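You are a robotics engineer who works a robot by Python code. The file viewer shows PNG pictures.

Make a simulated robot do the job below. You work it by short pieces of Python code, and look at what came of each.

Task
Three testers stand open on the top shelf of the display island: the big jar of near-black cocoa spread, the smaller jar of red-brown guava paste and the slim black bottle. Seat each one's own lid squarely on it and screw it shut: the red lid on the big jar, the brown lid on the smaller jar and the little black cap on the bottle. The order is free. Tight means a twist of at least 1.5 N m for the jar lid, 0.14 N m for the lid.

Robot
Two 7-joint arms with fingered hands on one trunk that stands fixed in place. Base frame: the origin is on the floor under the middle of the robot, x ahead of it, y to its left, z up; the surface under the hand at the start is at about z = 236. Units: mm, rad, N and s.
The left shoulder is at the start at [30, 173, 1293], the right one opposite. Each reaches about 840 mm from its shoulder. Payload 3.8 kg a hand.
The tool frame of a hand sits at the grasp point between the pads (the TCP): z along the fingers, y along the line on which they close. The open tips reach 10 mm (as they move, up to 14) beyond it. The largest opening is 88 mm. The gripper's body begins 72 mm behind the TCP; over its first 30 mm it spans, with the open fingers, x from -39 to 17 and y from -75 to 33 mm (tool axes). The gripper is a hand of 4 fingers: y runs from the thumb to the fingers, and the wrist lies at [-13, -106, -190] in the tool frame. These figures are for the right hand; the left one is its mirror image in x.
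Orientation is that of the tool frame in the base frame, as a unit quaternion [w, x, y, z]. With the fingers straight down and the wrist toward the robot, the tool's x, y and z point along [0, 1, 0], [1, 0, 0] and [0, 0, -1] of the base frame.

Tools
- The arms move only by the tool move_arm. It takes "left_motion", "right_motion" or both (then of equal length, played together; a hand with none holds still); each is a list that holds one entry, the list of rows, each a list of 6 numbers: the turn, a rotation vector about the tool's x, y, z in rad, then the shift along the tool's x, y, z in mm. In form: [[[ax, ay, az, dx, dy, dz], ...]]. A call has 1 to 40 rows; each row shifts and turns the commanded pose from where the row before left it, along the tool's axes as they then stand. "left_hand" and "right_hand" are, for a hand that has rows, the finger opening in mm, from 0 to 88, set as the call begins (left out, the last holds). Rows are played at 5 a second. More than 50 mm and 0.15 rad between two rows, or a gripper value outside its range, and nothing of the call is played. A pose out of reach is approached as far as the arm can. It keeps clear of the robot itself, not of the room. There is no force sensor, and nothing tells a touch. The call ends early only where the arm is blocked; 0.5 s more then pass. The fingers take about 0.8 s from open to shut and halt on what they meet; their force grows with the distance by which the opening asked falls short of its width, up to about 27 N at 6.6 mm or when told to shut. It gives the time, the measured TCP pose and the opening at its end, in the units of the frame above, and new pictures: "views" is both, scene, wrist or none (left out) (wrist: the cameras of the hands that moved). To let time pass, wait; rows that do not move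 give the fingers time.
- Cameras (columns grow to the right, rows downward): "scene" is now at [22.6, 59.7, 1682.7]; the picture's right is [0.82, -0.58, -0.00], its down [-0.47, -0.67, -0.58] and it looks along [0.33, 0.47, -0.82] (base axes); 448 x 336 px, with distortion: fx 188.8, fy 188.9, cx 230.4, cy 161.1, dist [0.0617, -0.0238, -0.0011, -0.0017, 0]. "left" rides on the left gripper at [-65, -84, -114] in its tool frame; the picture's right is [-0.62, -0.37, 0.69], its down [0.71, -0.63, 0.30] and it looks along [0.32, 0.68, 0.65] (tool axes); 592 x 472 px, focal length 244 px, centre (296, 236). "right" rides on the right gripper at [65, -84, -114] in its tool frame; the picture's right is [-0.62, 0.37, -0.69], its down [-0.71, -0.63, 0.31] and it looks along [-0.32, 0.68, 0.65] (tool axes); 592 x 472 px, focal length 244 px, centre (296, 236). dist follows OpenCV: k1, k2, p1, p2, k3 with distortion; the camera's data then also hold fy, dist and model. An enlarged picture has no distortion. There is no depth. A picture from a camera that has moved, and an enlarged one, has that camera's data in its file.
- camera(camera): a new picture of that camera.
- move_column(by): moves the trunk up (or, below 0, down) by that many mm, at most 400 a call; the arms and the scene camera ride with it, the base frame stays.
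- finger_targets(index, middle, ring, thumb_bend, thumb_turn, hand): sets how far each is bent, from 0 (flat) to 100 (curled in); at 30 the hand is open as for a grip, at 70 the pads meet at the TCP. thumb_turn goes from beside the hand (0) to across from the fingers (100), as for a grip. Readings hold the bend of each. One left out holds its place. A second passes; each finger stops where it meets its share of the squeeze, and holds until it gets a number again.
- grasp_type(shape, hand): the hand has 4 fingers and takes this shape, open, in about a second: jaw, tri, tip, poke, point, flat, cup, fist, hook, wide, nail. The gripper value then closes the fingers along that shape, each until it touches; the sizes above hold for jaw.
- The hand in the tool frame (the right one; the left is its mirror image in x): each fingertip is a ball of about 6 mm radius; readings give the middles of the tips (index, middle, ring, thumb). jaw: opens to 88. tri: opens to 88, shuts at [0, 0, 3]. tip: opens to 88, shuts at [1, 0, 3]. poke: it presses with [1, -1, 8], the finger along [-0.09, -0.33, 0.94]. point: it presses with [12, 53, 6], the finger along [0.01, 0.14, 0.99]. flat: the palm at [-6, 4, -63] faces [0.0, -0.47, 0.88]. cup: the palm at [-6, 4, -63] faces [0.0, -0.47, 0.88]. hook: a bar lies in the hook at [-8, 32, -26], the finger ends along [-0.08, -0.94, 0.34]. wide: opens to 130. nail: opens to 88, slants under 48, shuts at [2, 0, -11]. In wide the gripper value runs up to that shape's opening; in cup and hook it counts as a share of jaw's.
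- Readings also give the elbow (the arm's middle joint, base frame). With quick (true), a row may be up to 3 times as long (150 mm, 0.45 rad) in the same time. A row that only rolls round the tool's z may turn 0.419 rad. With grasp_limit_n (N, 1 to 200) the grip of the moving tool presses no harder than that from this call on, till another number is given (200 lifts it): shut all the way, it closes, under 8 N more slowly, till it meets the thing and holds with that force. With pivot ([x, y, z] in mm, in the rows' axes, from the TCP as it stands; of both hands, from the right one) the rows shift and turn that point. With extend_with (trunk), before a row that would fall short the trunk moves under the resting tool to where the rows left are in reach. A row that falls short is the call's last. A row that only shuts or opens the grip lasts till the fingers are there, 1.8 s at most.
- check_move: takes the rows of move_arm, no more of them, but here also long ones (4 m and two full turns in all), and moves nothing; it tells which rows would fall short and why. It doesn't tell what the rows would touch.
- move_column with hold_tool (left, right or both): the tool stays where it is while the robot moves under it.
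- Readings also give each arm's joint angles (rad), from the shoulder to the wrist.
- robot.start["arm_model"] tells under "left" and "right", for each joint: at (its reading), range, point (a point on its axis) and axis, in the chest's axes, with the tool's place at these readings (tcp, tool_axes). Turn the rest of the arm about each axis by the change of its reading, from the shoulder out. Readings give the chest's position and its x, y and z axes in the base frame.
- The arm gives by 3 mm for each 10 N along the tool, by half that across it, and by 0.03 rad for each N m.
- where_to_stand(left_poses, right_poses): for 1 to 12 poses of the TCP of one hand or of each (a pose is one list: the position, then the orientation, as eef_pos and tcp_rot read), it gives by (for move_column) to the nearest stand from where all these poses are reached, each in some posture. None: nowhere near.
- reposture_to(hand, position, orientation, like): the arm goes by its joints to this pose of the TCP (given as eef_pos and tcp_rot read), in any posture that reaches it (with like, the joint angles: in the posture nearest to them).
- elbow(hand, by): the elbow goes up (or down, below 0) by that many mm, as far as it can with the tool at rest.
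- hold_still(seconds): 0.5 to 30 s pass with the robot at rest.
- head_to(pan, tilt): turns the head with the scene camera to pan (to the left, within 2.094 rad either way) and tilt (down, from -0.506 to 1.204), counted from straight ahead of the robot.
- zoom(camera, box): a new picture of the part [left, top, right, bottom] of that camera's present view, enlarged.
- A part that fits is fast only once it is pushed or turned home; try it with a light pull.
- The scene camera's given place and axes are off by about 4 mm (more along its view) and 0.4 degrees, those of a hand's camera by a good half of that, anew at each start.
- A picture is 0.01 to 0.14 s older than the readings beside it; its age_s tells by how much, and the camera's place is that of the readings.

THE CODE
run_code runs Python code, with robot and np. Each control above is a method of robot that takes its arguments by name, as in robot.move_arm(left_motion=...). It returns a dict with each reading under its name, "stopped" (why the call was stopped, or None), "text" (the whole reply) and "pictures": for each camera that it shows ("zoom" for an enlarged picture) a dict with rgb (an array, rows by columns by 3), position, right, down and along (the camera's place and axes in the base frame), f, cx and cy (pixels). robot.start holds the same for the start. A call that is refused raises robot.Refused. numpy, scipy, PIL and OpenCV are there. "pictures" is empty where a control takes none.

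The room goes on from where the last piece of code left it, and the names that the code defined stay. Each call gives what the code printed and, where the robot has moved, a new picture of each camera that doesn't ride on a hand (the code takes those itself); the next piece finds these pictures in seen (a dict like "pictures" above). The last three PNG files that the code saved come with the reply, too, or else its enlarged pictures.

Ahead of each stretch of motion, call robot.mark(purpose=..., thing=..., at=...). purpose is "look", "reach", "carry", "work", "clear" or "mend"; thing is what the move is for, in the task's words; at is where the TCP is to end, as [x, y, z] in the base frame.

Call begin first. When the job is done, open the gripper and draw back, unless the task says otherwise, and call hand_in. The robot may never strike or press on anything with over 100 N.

Request:
begin()

```text
The code runs in /workdir/runs/start0.
time: 0.0
left_eef_pos: [270.5, 372.2, 1326.3]
left_tcp_rot: [-0.001, 0.707, 0.707, 0.0]
left_grip_width: 87.7
left_shape: jaw
left_bend: [30.0, 30.0, 30.0, 30.0, 97.0]
left_fingertips: [[-5.4, 48.3, 1.8], [8.9, 50.6, 3.7], [23.0, 50.0, 0.5], [0.2, -49.5, 1.1]]
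left_joint angles: [0.576, -0.485, -0.096, 2.238, 0.188, 0.691, -0.897]
left_elbow: [-70.5, 218.9, 1597.8]
right_eef_pos: [592.2, 28.4, 1224.6]
right_tcp_rot: [0.0, 0.706, 0.708, -0.001]
right_grip_width: 87.7
right_shape: jaw
right_bend: [30.0, 30.0, 30.0, 30.0, 97.0]
right_fingertips: [[4.9, 48.6, 1.6], [-8.6, 50.3, 3.4], [-23.0, 49.8, -0.1], [0.0, -49.7, 0.8]]
right_joint angles: [-0.384, 0.775, 0.093, 1.464, -1.072, 0.686, 1.11]
right_elbow: [262.7, -151.4, 1520.2]
trunk travel left (down, up): [-300.0, 290.0]
chest position: [-1.1, 0.1, 1293.7]
chest axes: [[1.0, 0.0, -0.0002], [0.0, 1.0, -0.0001], [0.0002, 0.0001, 1.0]]
head pan, tilt: [0.955, 0.956]
at 0 s; pictures: scene
```

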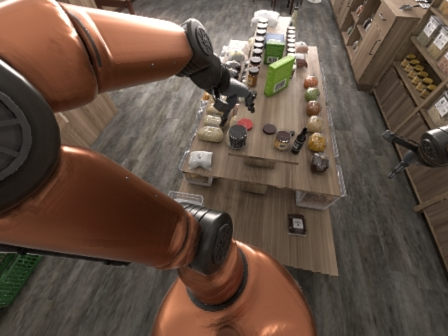

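```python
import numpy as np, cv2, json
from PIL import Image
print(robot.start.keys())
print(robot.start['arm_model'])
for k,v in robot.start['pictures'].items():
    print(k,{a:b for a,b in v.items() if a!='rgb'})
z=robot.zoom(camera='scene',box=[200,90,340,195])
print(z['text'])
Z=z['pictures']['zoom']; print({a:b for a,b in Z.items() if a!='rgb'}, Z['rgb'].shape)
Image.fromarray(Z['rgb']).save('z0.png')
l=robot.camera(camera='left'); r=robot.camera(camera='right')
L0=l['pictures']['left']; R0=r['pictures']['right']
Image.fromarray(L0['rgb']).save('l0.png');Image.fromarray(R0['rgb']).save('r0.png')
print({a:b for a,b in L0.items() if a!='rgb'})
print({a:b for a,b in R0.items() if a!='rgb'})
```

```text
dict_keys(['stopped', 'text', 'time', 'left_eef_pos', 'left_tcp_rot', 'left_grip_width', 'left_shape', 'left_bend', 'left_fingertips', 'left_joint angles', 'left_elbow', 'right_eef_pos', 'right_tcp_rot', 'right_grip_width', 'right_shape', 'right_bend', 'right_fingertips', 'right_joint angles', 'right_elbow', 'trunk travel left (down, up)', 'chest position', 'chest axes', 'head pan, tilt', 'pictures', 'arm_model'])
{'left': {'at': [0.57578, -0.48485, -0.09652, 2.23751, 0.18867, 0.69098, -0.89797], 'range': [[-2.25147, 2.25147], [-1.46608, 2.05949], [-2.56563, 2.56563], [0.03491, 2.56563], [-2.86234, 2.86234], [-2.00713, 2.00713], [-3.00197, 3.00197]], 'point': [[29.8, 119.1, -148.3], [29.7, 173.3, 0.3], [-8.1, 179.6, 89.1], [-72.0, 218.6, 304.9], [6.5, 282.9, 300.1], [164.6, 383.8, 224.0], [206.7, 383.8, 168.1]], 'axis': [[-0.0002, 0.3428, 0.9394], [-0.5445, 0.7879, -0.2876], [0.3911, -0.0648, -0.9181], [-0.6135, 0.7252, -0.3126], [-0.7811, -0.4986, 0.3761], [-0.6245, 0.6233, -0.4707], [-0.602, -0.0002, 0.7985]], 'slides': [False, False, False, False, False, False, False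], 'tcp': [270.5, 371.2, 34.2], 'tool_axes': [[-0.0001, 1.0, 0.0002], [1.0, 0.0001, 0.0003], [0.0003, 0.0002, -1.0]]}, 'right': {'at': [-0.38485, 0.77545, 0.09338, 1.46346, -1.07233, 0.68539, 1.10968], 'range': [[-2.25147, 2.25147], [-1.46608, 2.05949], [-2.56563, 2.56563], [0.03491, 2.56563], [-2.86234, 2.86234], [-2.00713, 2.00713], [-3.00197, 3.00197]], 'point': [[29.8, -119.3, -148.3], [29.7, -173.6, 0.3], [92.5, -173.4, 73.9], [261.0, -152.7, 226.7], [347.3, -100.7, 212.8], [486.9, 14.2, 122.0], [529.0, 14.3, 66.1]], 'axis': [[0.0002, 0.343, -0.9394], [-0.3754, 0.8707, 0.3178], [0.6487, 0.0019, 0.7611], [-0.4355, 0.821, 0.3691], [0.69, 0.5678, -0.4489], [-0.716, 0.4446, -0.5383], [0.6014, 0.001, -0.799]], 'slides': [False, False, False, False, False, False, False], 'tcp': [592.7, 27.0, -67.9], 'tool_axes': [[-0.0009, 1.0, 0.0005], [1.0, 0.0009, -0.0006], [-0.0006, 0.0005, -1.0]]}}
scene {'position': array([  22.6,   59.7, 1682.7]), 'right': array([ 8.157e-01, -5.785e-01, -1.000e-04]), 'down': array([-0.4729, -0.6667, -0.5761]), 'along': array([ 0.3332,  0.47  , -0.8174]), 'f': 188.8, 'cx': 230.4, 'cy': 161.1, 'fy': 188.9, 'dist': array([ 0.0617, -0.0238, -0.0011, -0.0017,  0.    ]), 'model': 'radial', 'age_s': 0.092}
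right {'position': array([ 510.1,   92.2, 1337.7]), 'right': array([ 0.3695, -0.62  ,  0.6921]), 'down': array([-0.6306, -0.7144, -0.3033]), 'along': array([ 0.6825, -0.3244, -0.655 ]), 'f': 244.4, 'cx': 296.0, 'cy': 236.0, 'age_s': 0.098}
left {'position': array([ 189.2,  308.1, 1439.6]), 'right': array([-0.3695, -0.6195, -0.6926]), 'down': array([-0.6303,  0.7147, -0.303 ]), 'along': array([ 0.6828,  0.3246, -0.6546]), 'f': 244.4, 'cx': 296.0, 'cy': 236.0, 'age_s': 0.123}
3.20 times; it has an f, cx and cy of its own
{'position': array([  22.6,   59.7, 1682.7]), 'right': array([ 8.157e-01, -5.785e-01, -1.000e-04]), 'down': array([-0.4729, -0.6667, -0.5761]), 'along': array([ 0.3332,  0.47  , -0.8174]), 'f': 603.9, 'cx': 99.7, 'cy': 224.7, 'age_s': 0.092} (333, 448, 3)
{'position': array([ 189.2,  308.1, 1439.6]), 'right': array([-0.3695, -0.6195, -0.6926]), 'down': array([-0.6303,  0.7147, -0.303 ]), 'along': array([ 0.6828,  0.3246, -0.6546]), 'f': 244.4, 'cx': 296.0, 'cy': 236.0, 'age_s': 0.123}
{'position': array([ 510.1,   92.2, 1337.7]), 'right': array([ 0.3695, -0.62  ,  0.6921]), 'down': array([-0.6306, -0.7144, -0.3033]), 'along': array([ 0.6825, -0.3244, -0.655 ]), 'f': 244.4, 'cx': 296.0, 'cy': 236.0, 'age_s': 0.098}
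at 0 s; pictures: z0.png, l0.png, r0.png
```

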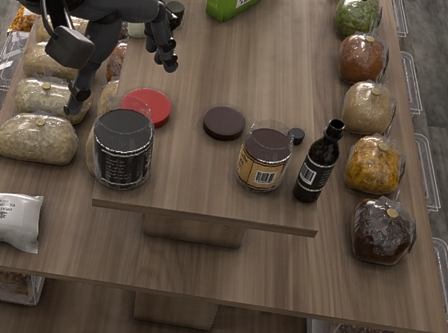

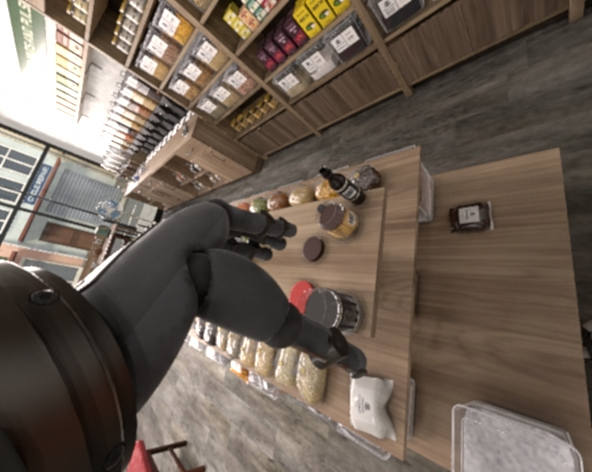

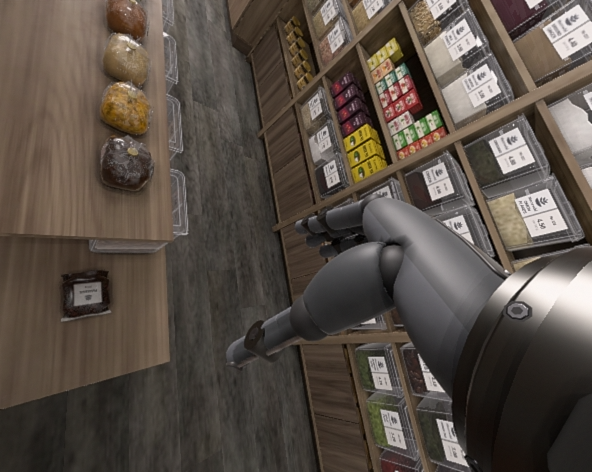

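```python
def Zm(cam,box,name=None,scale=2):
    z=robot.zoom(camera=cam,box=box); Z=z['pictures']['zoom']
    if name:
        im=Image.fromarray(Z['rgb']); im=im.resize((im.width*scale,im.height*scale),Image.BICUBIC); im.save(name)
    return Z
S1=Zm('scene',[215,110,285,162],'s1.png')
S2=Zm('scene',[255,112,325,164],'s2.png')
L1=Zm('left',[280,155,400,250],'l1.png')
for Z in (S1,S2,L1): print({a:b for a,b in Z.items() if a in('f','cx','cy')},Z['rgb'].shape)
```

```text
{'f': 1210.7, 'cx': 98.8, 'cy': 326.1} (333, 448, 3)
{'f': 1213.7, 'cx': -155.5, 'cy': 314.0} (333, 448, 3)
{'f': 1205.5, 'cx': 78.9, 'cy': 401.3} (472, 592, 3)
at 0 s; pictures: s1.png, s2.png, l1.png
```

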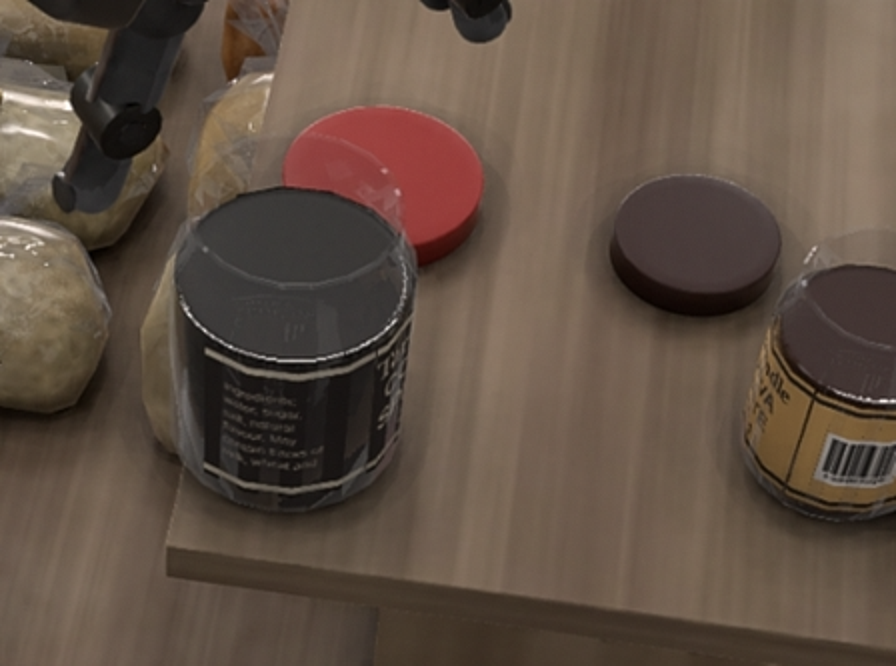

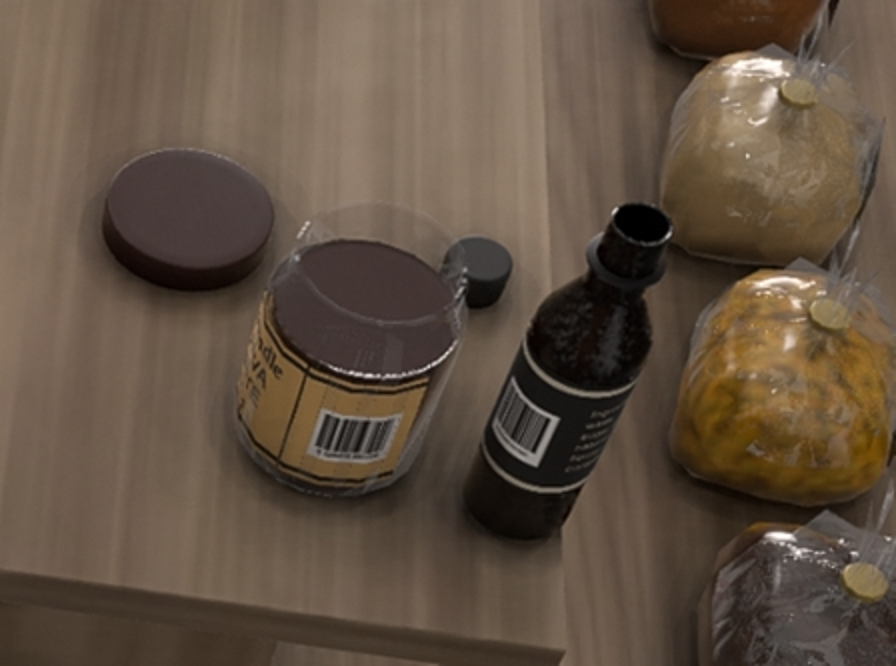

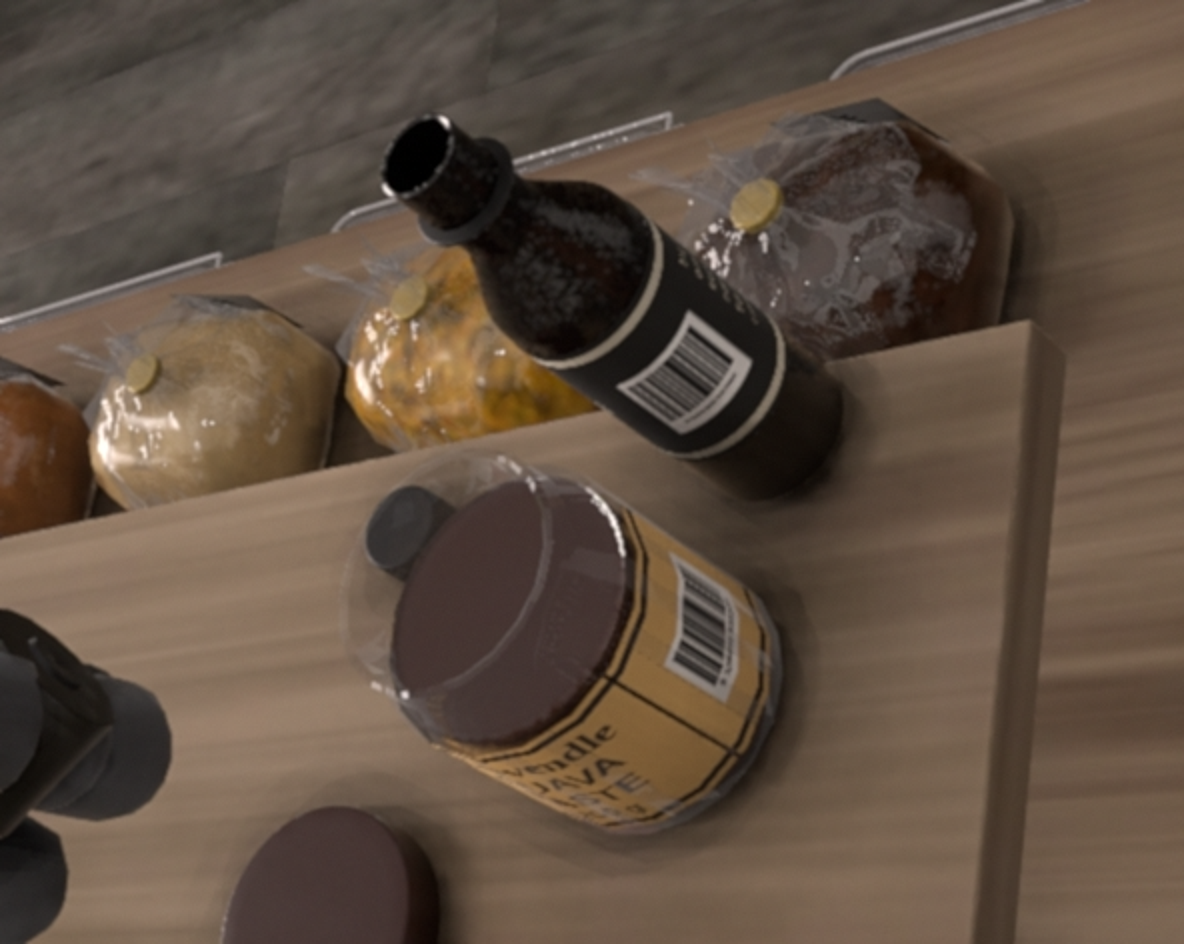

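```python
L2=Zm('left',[275,260,395,355],'l2.png')
S3=Zm('scene',[170,10,370,160],'s3.png')
for Z in (L2,S3): print({a:b for a,b in Z.items() if a in('f','cx','cy')},Z['rgb'].shape)
```

```text
{'f': 1205.5, 'cx': 103.6, 'cy': -116.7} (472, 592, 3)
{'f': 430.2, 'cx': 136.5, 'cy': 334.2} (333, 448, 3)
at 0 s; pictures: l2.png, s3.png
```

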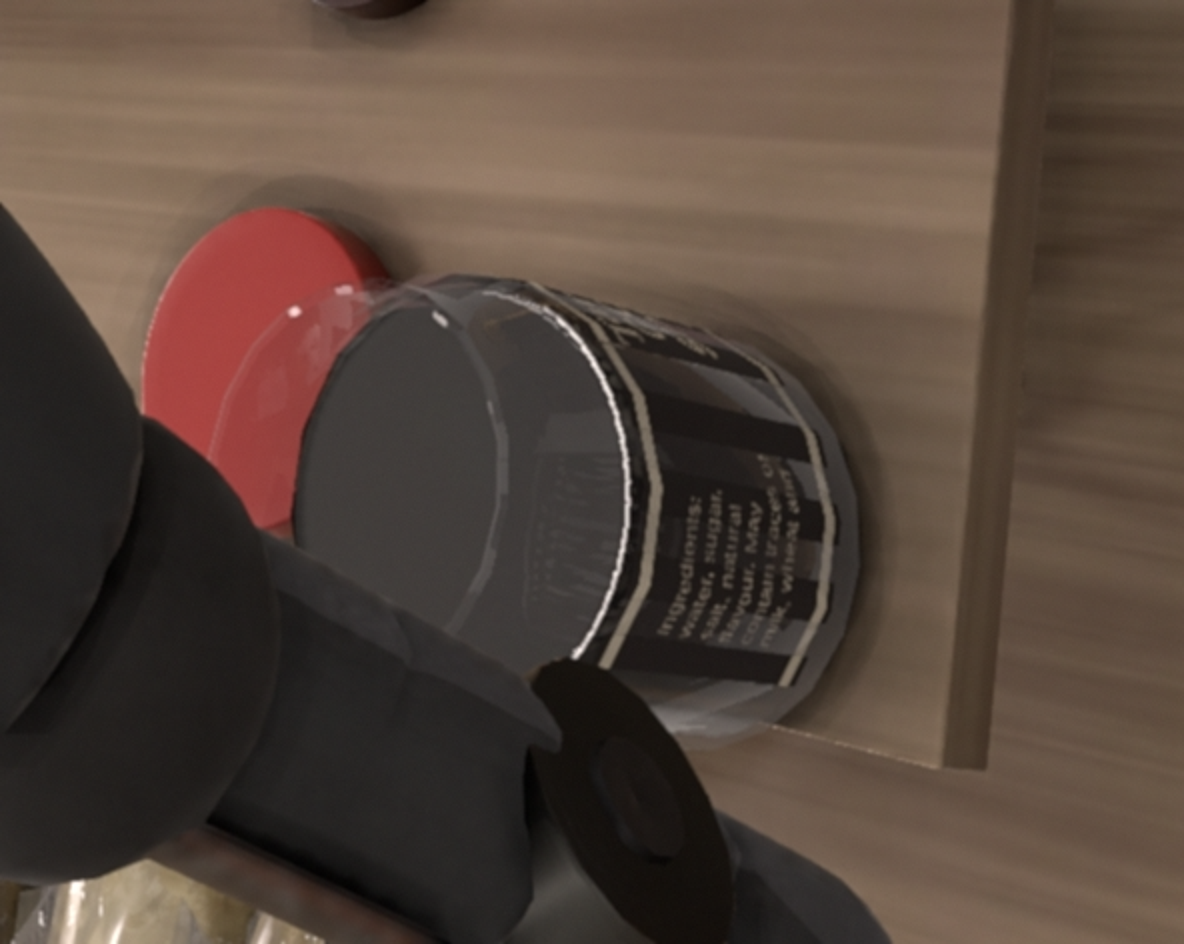

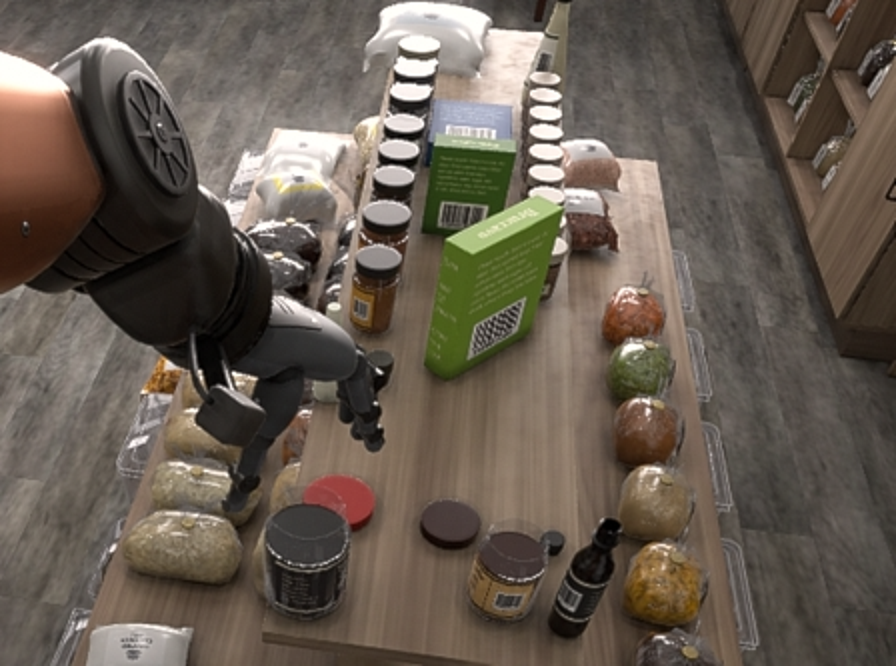

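```python
from scipy.spatial.transform import Rotation as Rot
from scipy.optimize import least_squares
np.set_printoptions(precision=2,suppress=True,linewidth=160)
def ray(C,u,v,s=2):
    u=(u+0.5)/s-0.5; v=(v+0.5)/s-0.5
    d=np.array(C['along'])+np.array(C['right'])*(u-C['cx'])/C['f']+np.array(C['down'])*(v-C['cy'])/C['f']
    return np.array(C['position'],float),d/np.linalg.norm(d)
def proj(C,P,s=2):
    P=np.atleast_2d(P)-np.array(C['position'])
    z=P@np.array(C['along'])
    u=C['cx']+C['f']*(P@np.array(C['right']))/z; v=C['cy']+C['f']*(P@np.array(C['down']))/z
    return np.stack([(u+.5)*s-.5,(v+.5)*s-.5],-1)
def tri(*rs):
    A=np.zeros((3,3));b=np.zeros(3)
    for o,d in rs:
        M=np.eye(3)-np.outer(d,d);A+=M;b+=M@o
    p=np.linalg.solve(A,b)
    return p,[round(float(np.linalg.norm(np.cross(p-o,d))),1) for o,d in rs]
def atz(C,u,v,z,s=2):
    o,d=ray(C,u,v,s); return o+d*(z-o[2])/d[2]
print('mouth',tri(ray(S2,641,225),ray(L1,417,156)))
print('cap',tri(ray(S2,478,259),ray(L1,402,529)))
print('cornerR',tri(ray(S2,563,650),ray(L1,1031,322)))
print('cornerL',tri(ray(S1,168,548),ray(L2,941,767)))
L3=Zm('left',[280,200,400,295],'l3.png')
```

```text
mouth (array([ 606.09,  342.11, 1107.17]), [0.1, 0.1])
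cap (array([667.04, 428.59, 980.32]), [0.5, 0.5])
cornerR (array([569.2 , 284.16, 962.21]), [1.0, 1.0])
cornerL (array([334.5 , 515.26, 967.55]), [2.2, 2.2])
at 0 s; pictures: l3.png
```

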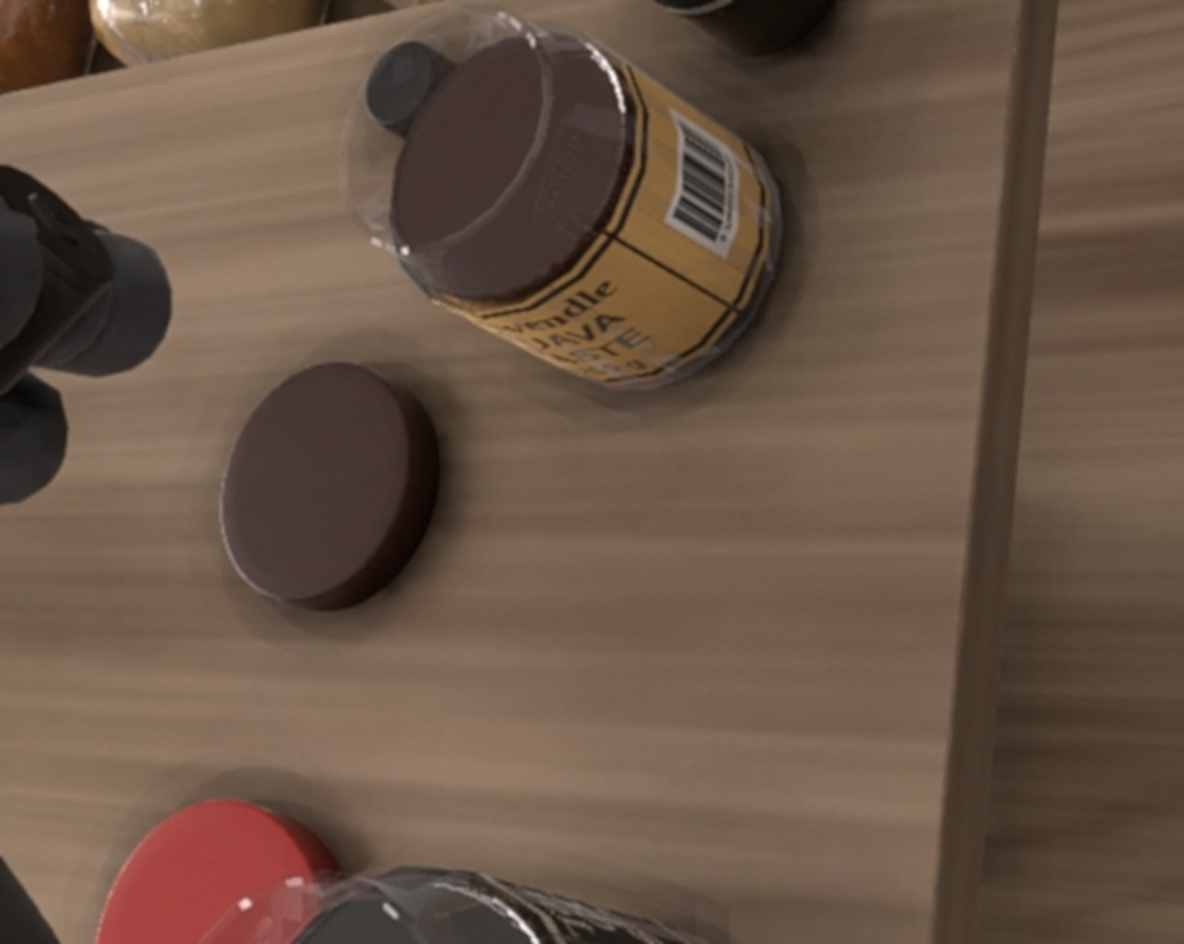

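```python
def fitcirc(obs,x0,fix={}):
    # obs: list of (cam,pts,scale); params x,y,z,r
    def res(p):
        p=p.copy()
        for k,v in fix.items(): p[k]=v
        out=[]
        for C,pts,s in obs:
            for u,v in pts:
                q=atz(C,u,v,p[2],s); out.append(np.hypot(q[0]-p[0],q[1]-p[1])-p[3])
        return out
    r=least_squares(res,np.array(x0,float)); p=r.x
    for k,v in fix.items(): p[k]=v
    return p,np.round(r.fun,1)
def overlay(C,circs,name,s=2,pts=[],gain=1.0,dots=60):
    im=np.array(Image.fromarray(C['rgb']).resize((C['rgb'].shape[1]*s,C['rgb'].shape[0]*s),Image.BICUBIC))
    if gain!=1: im=(255*(im/255.)**(1/gain)).astype(np.uint8)
    im=im.copy()
    t=np.linspace(0,2*np.pi,dots,endpoint=False)
    for c in circs:
        P=np.stack([c[0]+c[3]*np.cos(t),c[1]+c[3]*np.sin(t),c[2]+0*t],-1)
        for u,v in proj(C,P,s): cv2.circle(im,(int(round(u)),int(round(v))),1,(0,255,0),-1)
    for p in pts:
        u,v=proj(C,p,s)[0]; cv2.circle(im,(int(round(u)),int(round(v))),3,(0,255,255),-1)
    Image.fromarray(im).save(name)
print(tri(ray(S1,697,233),ray(L3,316,482)))
brown=fitcirc([(S1,[(614,230),(697,174),(781,238),(700,293),(640,190),(755,192)],2),(L3,[(222,500),(335,363),(408,455),(290,600),(260,398),(385,540)],2)],[540,490,980,34]);print('brown',brown)
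red=fitcirc([(S1,[(284,172),(380,105),(484,180),(450,124),(310,124),(450,235)],2),(L2,[(143,380),(160,300),(205,237),(270,208)],2)],[450,570,980,40]);print('red',red)
big=fitcirc([(S1,[(189,215),(225,265),(300,287),(365,270),(401,215),(385,170),(330,135),(270,134),(215,165)],2),(L2,[(440,318),(485,380),(503,450),(497,540),(460,620),(294,311),(240,375),(212,450),(345,290)],2)],[400,530,1060,38]);print('big',big)
sm=fitcirc([(S2,[(296,252),(320,298),(375,322),(430,314),(463,275),(440,225),(380,202),(320,213)],2),(L3,[(547,90),(520,170),(470,225),(410,254),(376,242),(347,190),(348,120),(390,45),(470,8),(530,35)],2)],[560,400,1050,31]);print('small',sm)
mouth=fitcirc([(S2,[(611,222),(640,203),(671,228),(643,248)],2),(L1,[(383,175),(435,115),(452,140),(402,197)],2)],[606,342,1107,10]);print('mouth',mouth)
cap=fitcirc([(S2,[(478,237),(512,260),(482,283),(450,247)],2),(L1,[(366,540),(415,486),(438,515),(390,571)],2)],[667,428,980,14]);print('cap',cap)
cs=[brown[0],red[0],big[0],sm[0],mouth[0],cap[0]]
overlay(S1,cs,'o1.png',gain=1.4);overlay(S2,cs,'o2.png',gain=1.4);overlay(L3,cs,'o3.png',gain=1.4)
```

```text
(array([587.54, 511.76, 986.18]), [1.0, 1.0])
brown (array([590.92, 513.43, 983.75,  33.19]), array([ 0.6,  1. , -0.2, -0.4, -0.8,  1.9, -1.7, -1. , -0. , -0.2, -0. ,  0.8]))
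red (array([ 489.33,  592.5 , 1009.13,   39.73]), array([-1. ,  1.7,  0.6,  2.1,  1.3,  0.8, -1.8, -1.2, -1.3, -1. ]))
big (array([ 395.36,  527.49, 1097.52,   35.97]), array([ 0.8,  0.3,  0.8,  0.4, -0.6, -0.1,  1.8,  1.2, -1.3,  0. ,  0.2,  0.1, -0.3, -1.3, -0.1, -0.9, -1. , -0.1]))
small (array([ 566.24,  406.85, 1059.53,   29.  ]), array([ 0.1,  0.7,  0.9, -0.3, -0.1,  0.7, -0. , -0. ,  0.1, -0.9, -0.9,  1.1,  0.3, -1.4, -0.3,  0.8, -0.4, -0.3]))
mouth (array([ 606.15,  342.09, 1107.05,    9.72]), array([-0. ,  0.6, -0.1,  0.8, -0.3, -0.2, -0.5, -0.3]))
cap (array([669.17, 428.98, 978.49,  12.71]), array([ 0.3,  0.3, -0.5, -0. , -0.4, -0.3,  0.4,  0.2]))
at 0 s; pictures: o1.png, o2.png, o3.png
```

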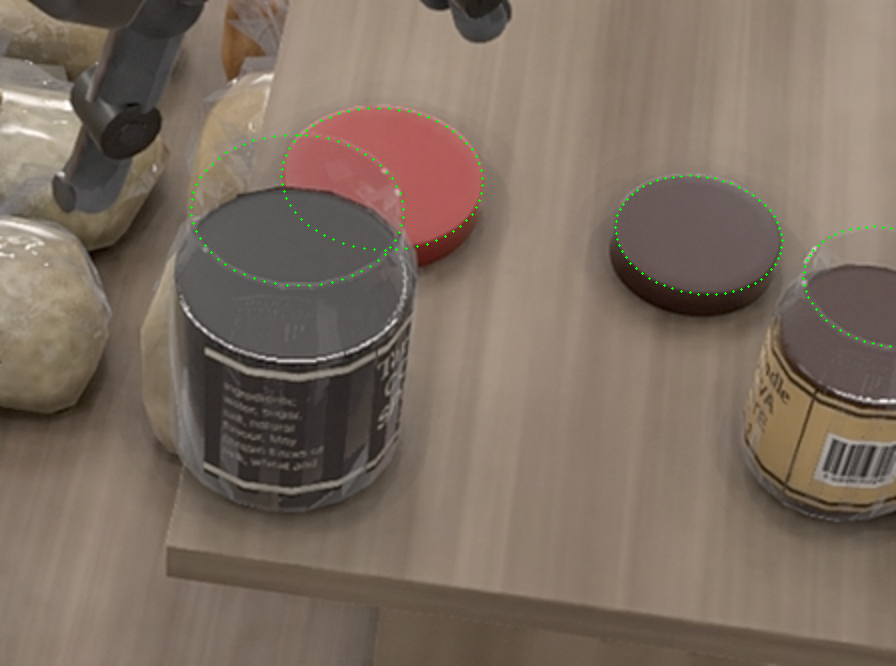

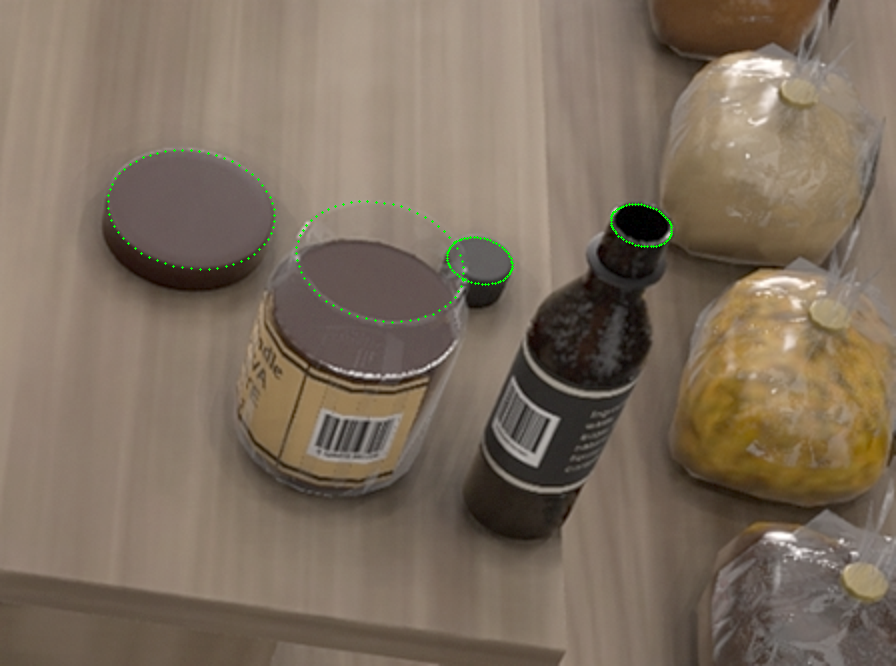

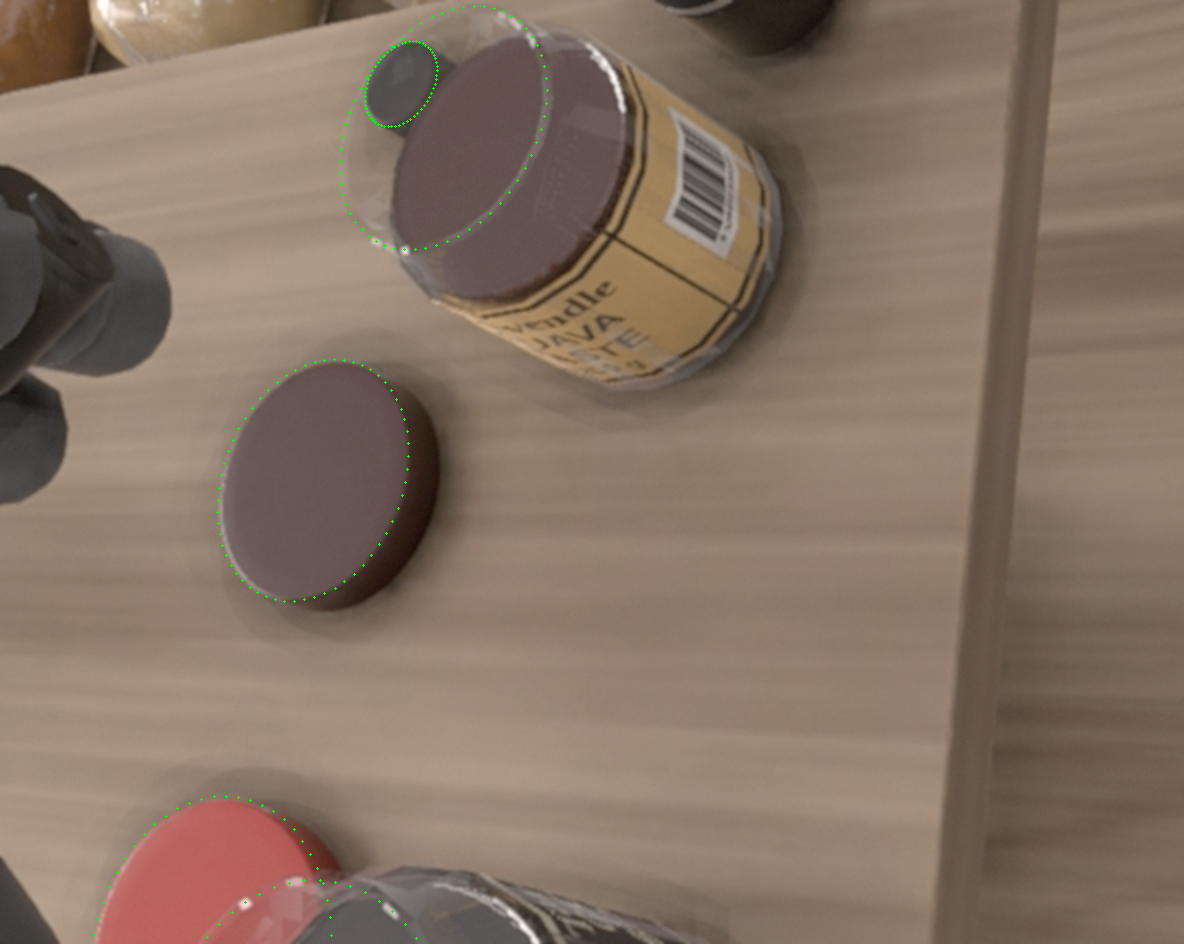

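```python
AM=robot.start['arm_model']
def q2R(q): return Rot.from_quat([q[1],q[2],q[3],q[0]]).as_matrix()
def R2q(R):
    x,y,z,w=Rot.from_matrix(R).as_quat(); return [float(w),float(x),float(y),float(z)]
def fk(h,q,chest=np.array([-1.1,0.1,1293.7]),full=False):
    m=AM[h]; R=np.eye(3); t=np.zeros(3); pts=[];axs=[]
    for i in range(7):
        p=np.array(m['point'][i]); a=np.array(m['axis'][i]); a=a/np.linalg.norm(a)
        pts.append(R@p+t+chest); axs.append(R@a)
        Ri=Rot.from_rotvec(a*(q[i]-m['at'][i])).as_matrix()
        t=t+R@(p-Ri@p); R=R@Ri
    P=R@np.array(m['tcp'])+t+chest; RR=R@np.array(m['tool_axes']).T
    return (P,RR,np.array(pts),np.array(axs)) if full else (P,RR)
def ik(h,P,R,q0,chest,it=60):
    lim=np.array(AM[h]['range']); q=np.array(q0,float)
    for k in range(it):
        p,r,pts,axs=fk(h,q,chest,True)
        e=np.r_[(P-p)/300,Rot.from_matrix(R@r.T).as_rotvec()]
        if np.linalg.norm(e)<1e-4: break
        J=np.vstack([np.cross(axs,p-pts).T/300,axs.T])
        dq=J.T@np.linalg.solve(J@J.T+1e-3*np.eye(6),e)
        q=np.clip(q+dq*min(1,0.4/np.abs(dq).max()),lim[:,0]+.03,lim[:,1]-.03)
    return q,np.linalg.norm(e)
def Rdown(az):  # fingers down, tool y (thumb->fingers) at azimuth az (deg)
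    a=np.radians(az); y=np.array([np.cos(a),np.sin(a),0]); z=np.array([0,0,-1.]); return np.stack([np.cross(y,z),y,z],1)
def Rside(az,flip=False,pitch=0,roll=0):
    a=np.radians(az); z=np.array([np.cos(a),np.sin(a),0]); x=np.array([0,0,-1. if flip else 1.]); y=np.cross(z,x)
    R=np.stack([x,y,z],1)
    # pitch: fingers point down by pitch (about y)
    return R@Rot.from_euler('y',(pitch if flip else -pitch),degrees=True).as_matrix()
st=robot.start
print(fk('left',st['left_joint angles']),fk('right',st['right_joint angles']))
BIG=np.array([397,529.]);SM=np.array([566,407.]);BO=np.array([606,342.])
for dz in (0,-80,-140,-200):
    ch=np.array([-1.1,.1,1293.7+dz]); print('trunk',dz)
    for nm,c,zs,flip,azs in (('big',BIG,1025,False,(60,75,90,105)),('bigF',BIG,1025,True,(15,30,45,60)),('smF',SM,1005,True,(-10,0,10,20)),('bo',BO,1020,False,(60,75,90,100))):
        o=[]
        for az in azs:
            R=Rside(az,flip); W=np.r_[c,zs]+R@np.array([-13,-106,-190])
            o.append((az,int(np.linalg.norm(W-ch-np.array([29.7,-173.5,0])))))
        print('  ',nm,o)
    for nm,c,zs in (('big',BIG,1090),('sm',SM,1055),('bo',BO,1100),('red',np.array([510,615]),975),('brown',np.array([591,513]),975),('cap',np.array([668,429]),975)):
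        o=[]
        for az in range(-180,180,30):
            R=Rdown(az); W=np.r_[c,zs]+R@np.array([13,-106,-190])
            o.append((az,int(np.linalg.norm(W-ch-np.array([29.7,173.5,0])))))
        print('  L',nm,o)
q=np.array(st['right_joint angles']);q[3]=0.065
p,r,pts,axs=fk('right',q,full=True);print(np.linalg.norm(pts[5]-pts[1]), r.T@(pts[5]-p))
```

```text
(array([ 269.31,  371.14, 1327.77]), array([[-0.,  1., -0.],
       [ 1.,  0.,  0.],
       [ 0., -0., -1.]])) (array([ 591.61,   26.32, 1225.6 ]), array([[ 0.,  1., -0.],
       [ 1., -0.,  0.],
       [ 0., -0., -1.]]))
trunk 0
   big [(60, 679), (75, 651), (90, 640), (105, 648)]
   bigF [(15, 643), (30, 630), (45, 635), (60, 658)]
   smF [(-10, 667), (0, 649), (10, 638), (20, 636)]
   bo [(60, 630), (75, 626), (90, 640), (100, 658)]
  L big [(-180, 585), (-150, 612), (-120, 617), (-90, 598), (-60, 559), (-30, 506), (0, 452), (30, 414), (60, 406), (90, 434), (120, 484), (150, 539)]
  L sm [(-180, 681), (-150, 694), (-120, 682), (-90, 648), (-60, 598), (-30, 543), (0, 499), (30, 481), (60, 498), (90, 541), (120, 596), (150, 647)]
  L bo [(-180, 700), (-150, 707), (-120, 690), (-90, 651), (-60, 598), (-30, 544), (0, 505), (30, 495), (60, 519), (90, 567), (120, 623), (150, 670)]
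  L red [(-180, 738), (-150, 765), (-120, 769), (-90, 748), (-60, 707), (-30, 655), (0, 603), (30, 568), (60, 563), (90, 590), (120, 638), (150, 692)]
  L brown [(-180, 754), (-150, 773), (-120, 767), (-90, 738), (-60, 692), (-30, 638), (0, 590), (30, 566), (60, 573), (90, 610), (120, 663), (150, 715)]
  L cap [(-180, 794), (-150, 805), (-120, 792), (-90, 756), (-60, 706), (-30, 652), (0, 610), (30, 595), (60, 613), (90, 656), (120, 710), (150, 760)]
trunk -80
   big [(60, 650), (75, 621), (90, 609), (105, 617)]
   bigF [(15, 615), (30, 602), (45, 607), (60, 631)]
   smF [(-10, 638), (0, 619), (10, 608), (20, 606)]
   bo [(60, 598), (75, 594), (90, 608), (100, 628)]
  L big [(-180, 588), (-150, 616), (-120, 621), (-90, 602), (-60, 562), (-30, 510), (0, 457), (30, 419), (60, 412), (90, 439), (120, 488), (150, 543)]
  L sm [(-180, 680), (-150, 693), (-120, 681), (-90, 647), (-60, 597), (-30, 542), (0, 497), (30, 480), (60, 496), (90, 540), (120, 595), (150, 646)]
  L bo [(-180, 704), (-150, 711), (-120, 694), (-90, 655), (-60, 603), (-30, 549), (0, 510), (30, 501), (60, 525), (90, 572), (120, 627), (150, 675)]
  L red [(-180, 728), (-150, 756), (-120, 759), (-90, 739), (-60, 697), (-30, 644), (0, 591), (30, 555), (60, 550), (90, 578), (120, 627), (150, 682)]
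  L brown [(-180, 745), (-150, 764), (-120, 758), (-90, 729), (-60, 681), (-30, 626), (0, 578), (30, 553), (60, 561), (90, 598), (120, 652), (150, 705)]
  L cap [(-180, 785), (-150, 796), (-120, 783), (-90, 747), (-60, 696), (-30, 641), (0, 599), (30, 583), (60, 601), (90, 645), (120, 700), (150, 751)]
trunk -140
   big [(60, 634), (75, 604), (90, 592), (105, 600)]
   bigF [(15, 601), (30, 587), (45, 593), (60, 617)]
   smF [(-10, 622), (0, 603), (10, 592), (20, 589)]
   bo [(60, 580), (75, 576), (90, 591), (100, 611)]
  L big [(-180, 598), (-150, 625), (-120, 630), (-90, 611), (-60, 573), (-30, 521), (0, 469), (30, 432), (60, 425), (90, 452), (120, 500), (150, 553)]
  L sm [(-180, 686), (-150, 698), (-120, 686), (-90, 653), (-60, 603), (-30, 548), (0, 505), (30, 487), (60, 504), (90, 547), (120, 601), (150, 651)]
  L bo [(-180, 713), (-150, 720), (-120, 703), (-90, 665), (-60, 613), (-30, 561), (0, 523), (30, 513), (60, 537), (90, 583), (120, 637), (150, 684)]
  L red [(-180, 727), (-150, 754), (-120, 758), (-90, 737), (-60, 696), (-30, 642), (0, 589), (30, 553), (60, 548), (90, 576), (120, 625), (150, 680)]
  L brown [(-180, 743), (-150, 762), (-120, 757), (-90, 727), (-60, 680), (-30, 625), (0, 576), (30, 551), (60, 559), (90, 597), (120, 650), (150, 703)]
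  L cap [(-180, 783), (-150, 795), (-120, 781), (-90, 745), (-60, 694), (-30, 639), (0, 597), (30, 581), (60, 599), (90, 644), (120, 699), (150, 749)]
trunk -200
   big [(60, 623), (75, 593), (90, 581), (105, 589)]
   bigF [(15, 592), (30, 578), (45, 584), (60, 609)]
   smF [(-10, 612), (0, 592), (10, 581), (20, 578)]
   bo [(60, 568), (75, 563), (90, 579), (100, 599)]
  L big [(-180, 614), (-150, 640), (-120, 645), (-90, 626), (-60, 589), (-30, 539), (0, 489), (30, 453), (60, 447), (90, 472), (120, 518), (150, 570)]
  L sm [(-180, 696), (-150, 709), (-120, 697), (-90, 664), (-60, 615), (-30, 562), (0, 519), (30, 502), (60, 518), (90, 560), (120, 613), (150, 662)]
  L bo [(-180, 727), (-150, 734), (-120, 717), (-90, 680), (-60, 629), (-30, 578), (0, 541), (30, 533), (60, 555), (90, 600), (120, 653), (150, 698)]
  L red [(-180, 730), (-150, 757), (-120, 761), (-90, 741), (-60, 699), (-30, 646), (0, 593), (30, 558), (60, 553), (90, 580), (120, 629), (150, 684)]
  L brown [(-180, 747), (-150, 766), (-120, 760), (-90, 731), (-60, 683), (-30, 629), (0, 581), (30, 555), (60, 563), (90, 601), (120, 654), (150, 707)]
  L cap [(-180, 787), (-150, 798), (-120, 785), (-90, 749), (-60, 698), (-30, 643), (0, 601), (30, 586), (60, 603), (90, 647), (120, 702), (150, 752)]
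622.0030765960413 [ -12.61 -105.93 -189.84]
at 0 s; pictures: none, as the robot has not moved
```

```python
H1=Zm('scene',[175,35,275,135],None)
def toolpts(h,rd):
    P=np.array(rd[h+'_eef_pos']);R=q2R(rd[h+'_tcp_rot']);return P,R
P,R=toolpts('left',st)
pts=[P+R@np.array(p) for p in st['left_fingertips']+[[0,0,0],[13,-106,-190],[13,-64,-134],[-65,-84,-114],[6,4,-63],[13,-75,-102]]]
overlay(H1,[],'h1.png',s=3,pts=pts,gain=1.6)
print(H1['rgb'].shape,H1['f'])
H2=Zm('scene',[378,120,448,190],None)
P,R=toolpts('right',st)
pts=[P+R@np.array(p) for p in st['right_fingertips']+[[0,0,0],[-13,-106,-190],[-13,-64,-134],[65,-84,-114],[-6,4,-63],[-13,-75,-102]]]
overlay(H2,[],'h2.png',s=3,pts=pts,gain=1.6)
R1=Zm('right',[0,0,240,240],'r1.png')
```

```text
(333, 448, 3) 646.4
at 0 s; pictures: h1.png, h2.png, r1.png
```

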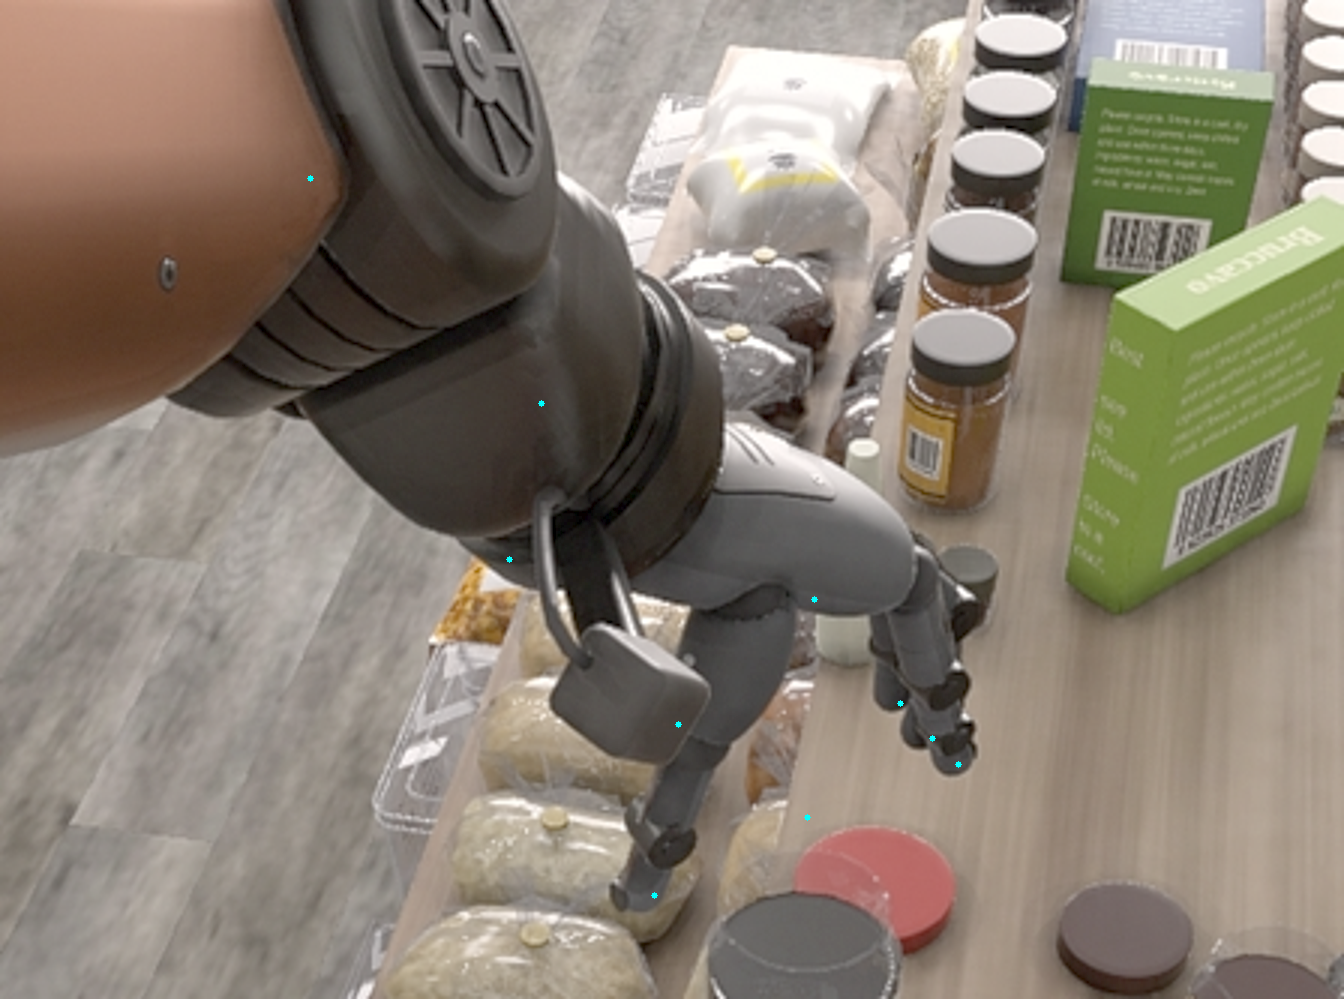

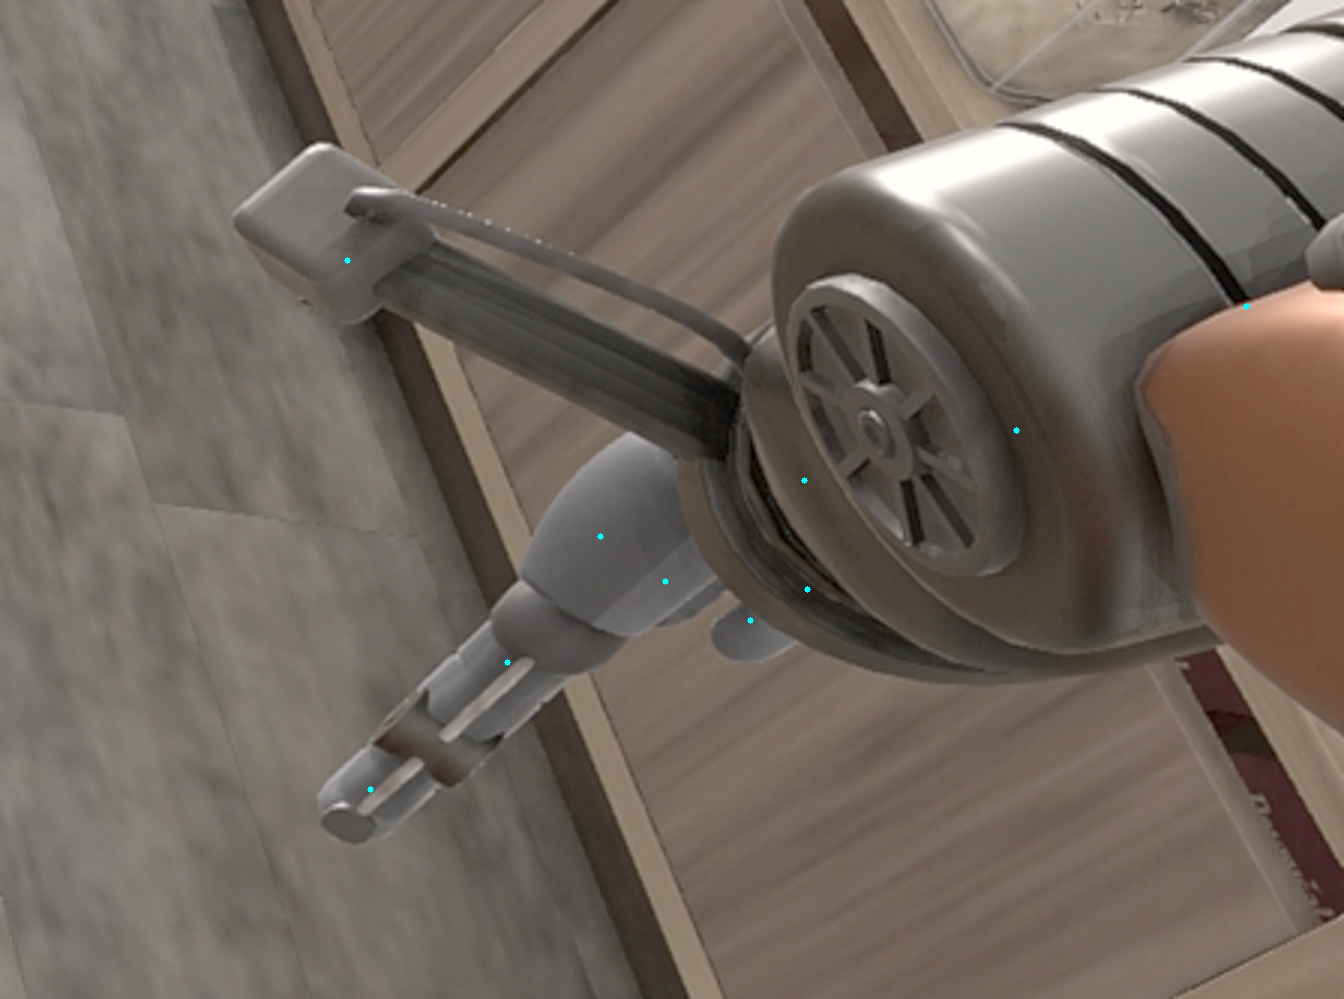

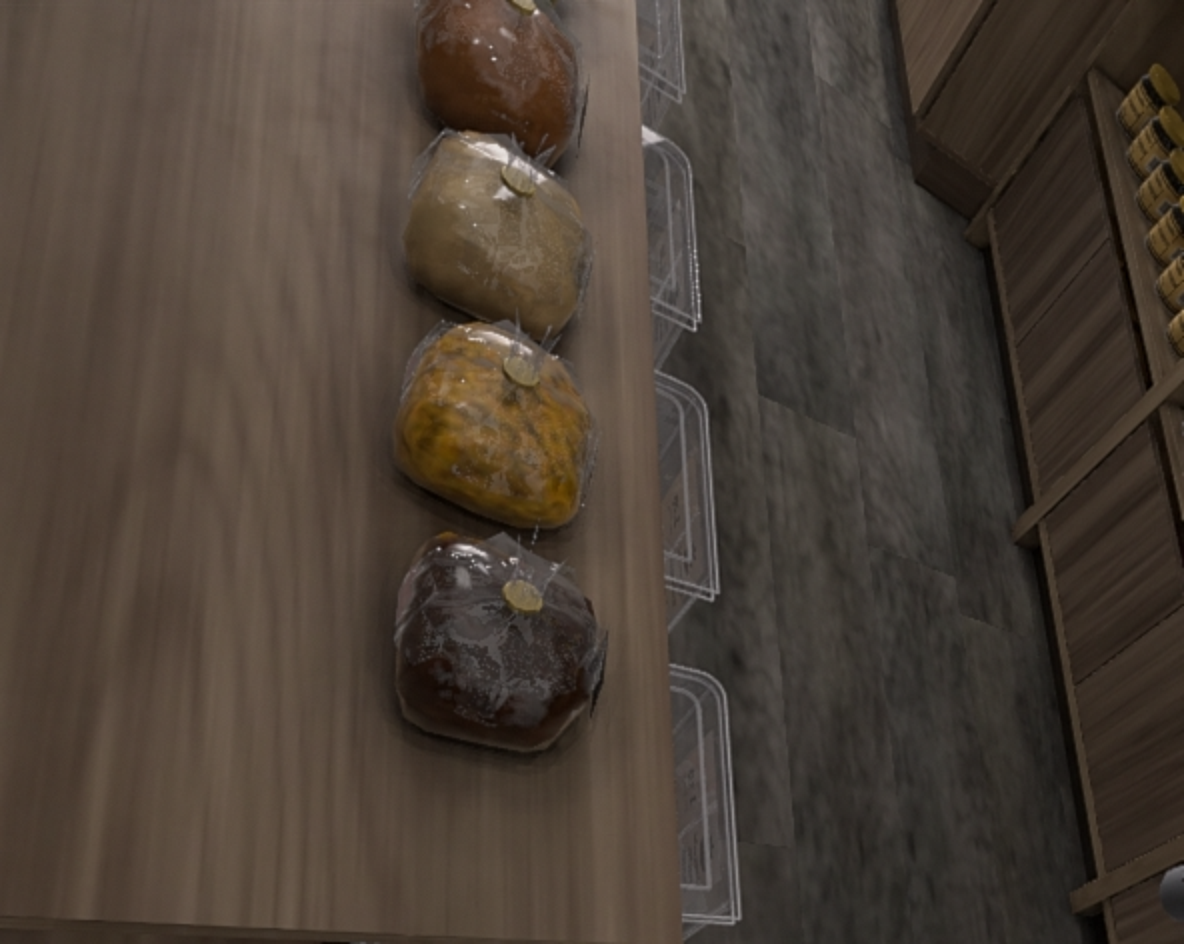

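```python
def pose(P,R): return [float(v) for v in P]+R2q(R)
def wts(l=None,r=None):
    kw={}
    if l: kw['left_poses']=[pose(*a) for a in l]
    if r: kw['right_poses']=[pose(*a) for a in r]
    o=robot.where_to_stand(**kw); return o['text']
for nm,c,zs,flip,azs in (('big',BIG,1025,False,(75,90)),('bigF',BIG,1015,True,(15,30)),('smF',SM,1000,True,(0,10)),('bo',BO,1020,False,(80,90))):
    for az in azs:
        print(nm,az,wts(r=[(np.r_[c,zs],Rside(az,flip))]))
print('cap',wts(l=[(np.array([668,429,973.]),Rdown(0))]))
for az in (-90,-60,120,150,180): print('big',az,wts(l=[(np.r_[BIG,1090],Rdown(az))]))
```

```text
big 75 by: None
big 90 by: -200.0
bigF 15 by: None
bigF 30 by: -200.0
smF 0 by: -300.0
smF 10 by: -300.0
bo 80 by: -300.0
bo 90 by: -300.0
cap by: None
big -90 by: None
big -60 by: 0.0
big 120 by: 0.0
big 150 by: 0.0
big 180 by: 0.0
at 0 s; pictures: scene
```

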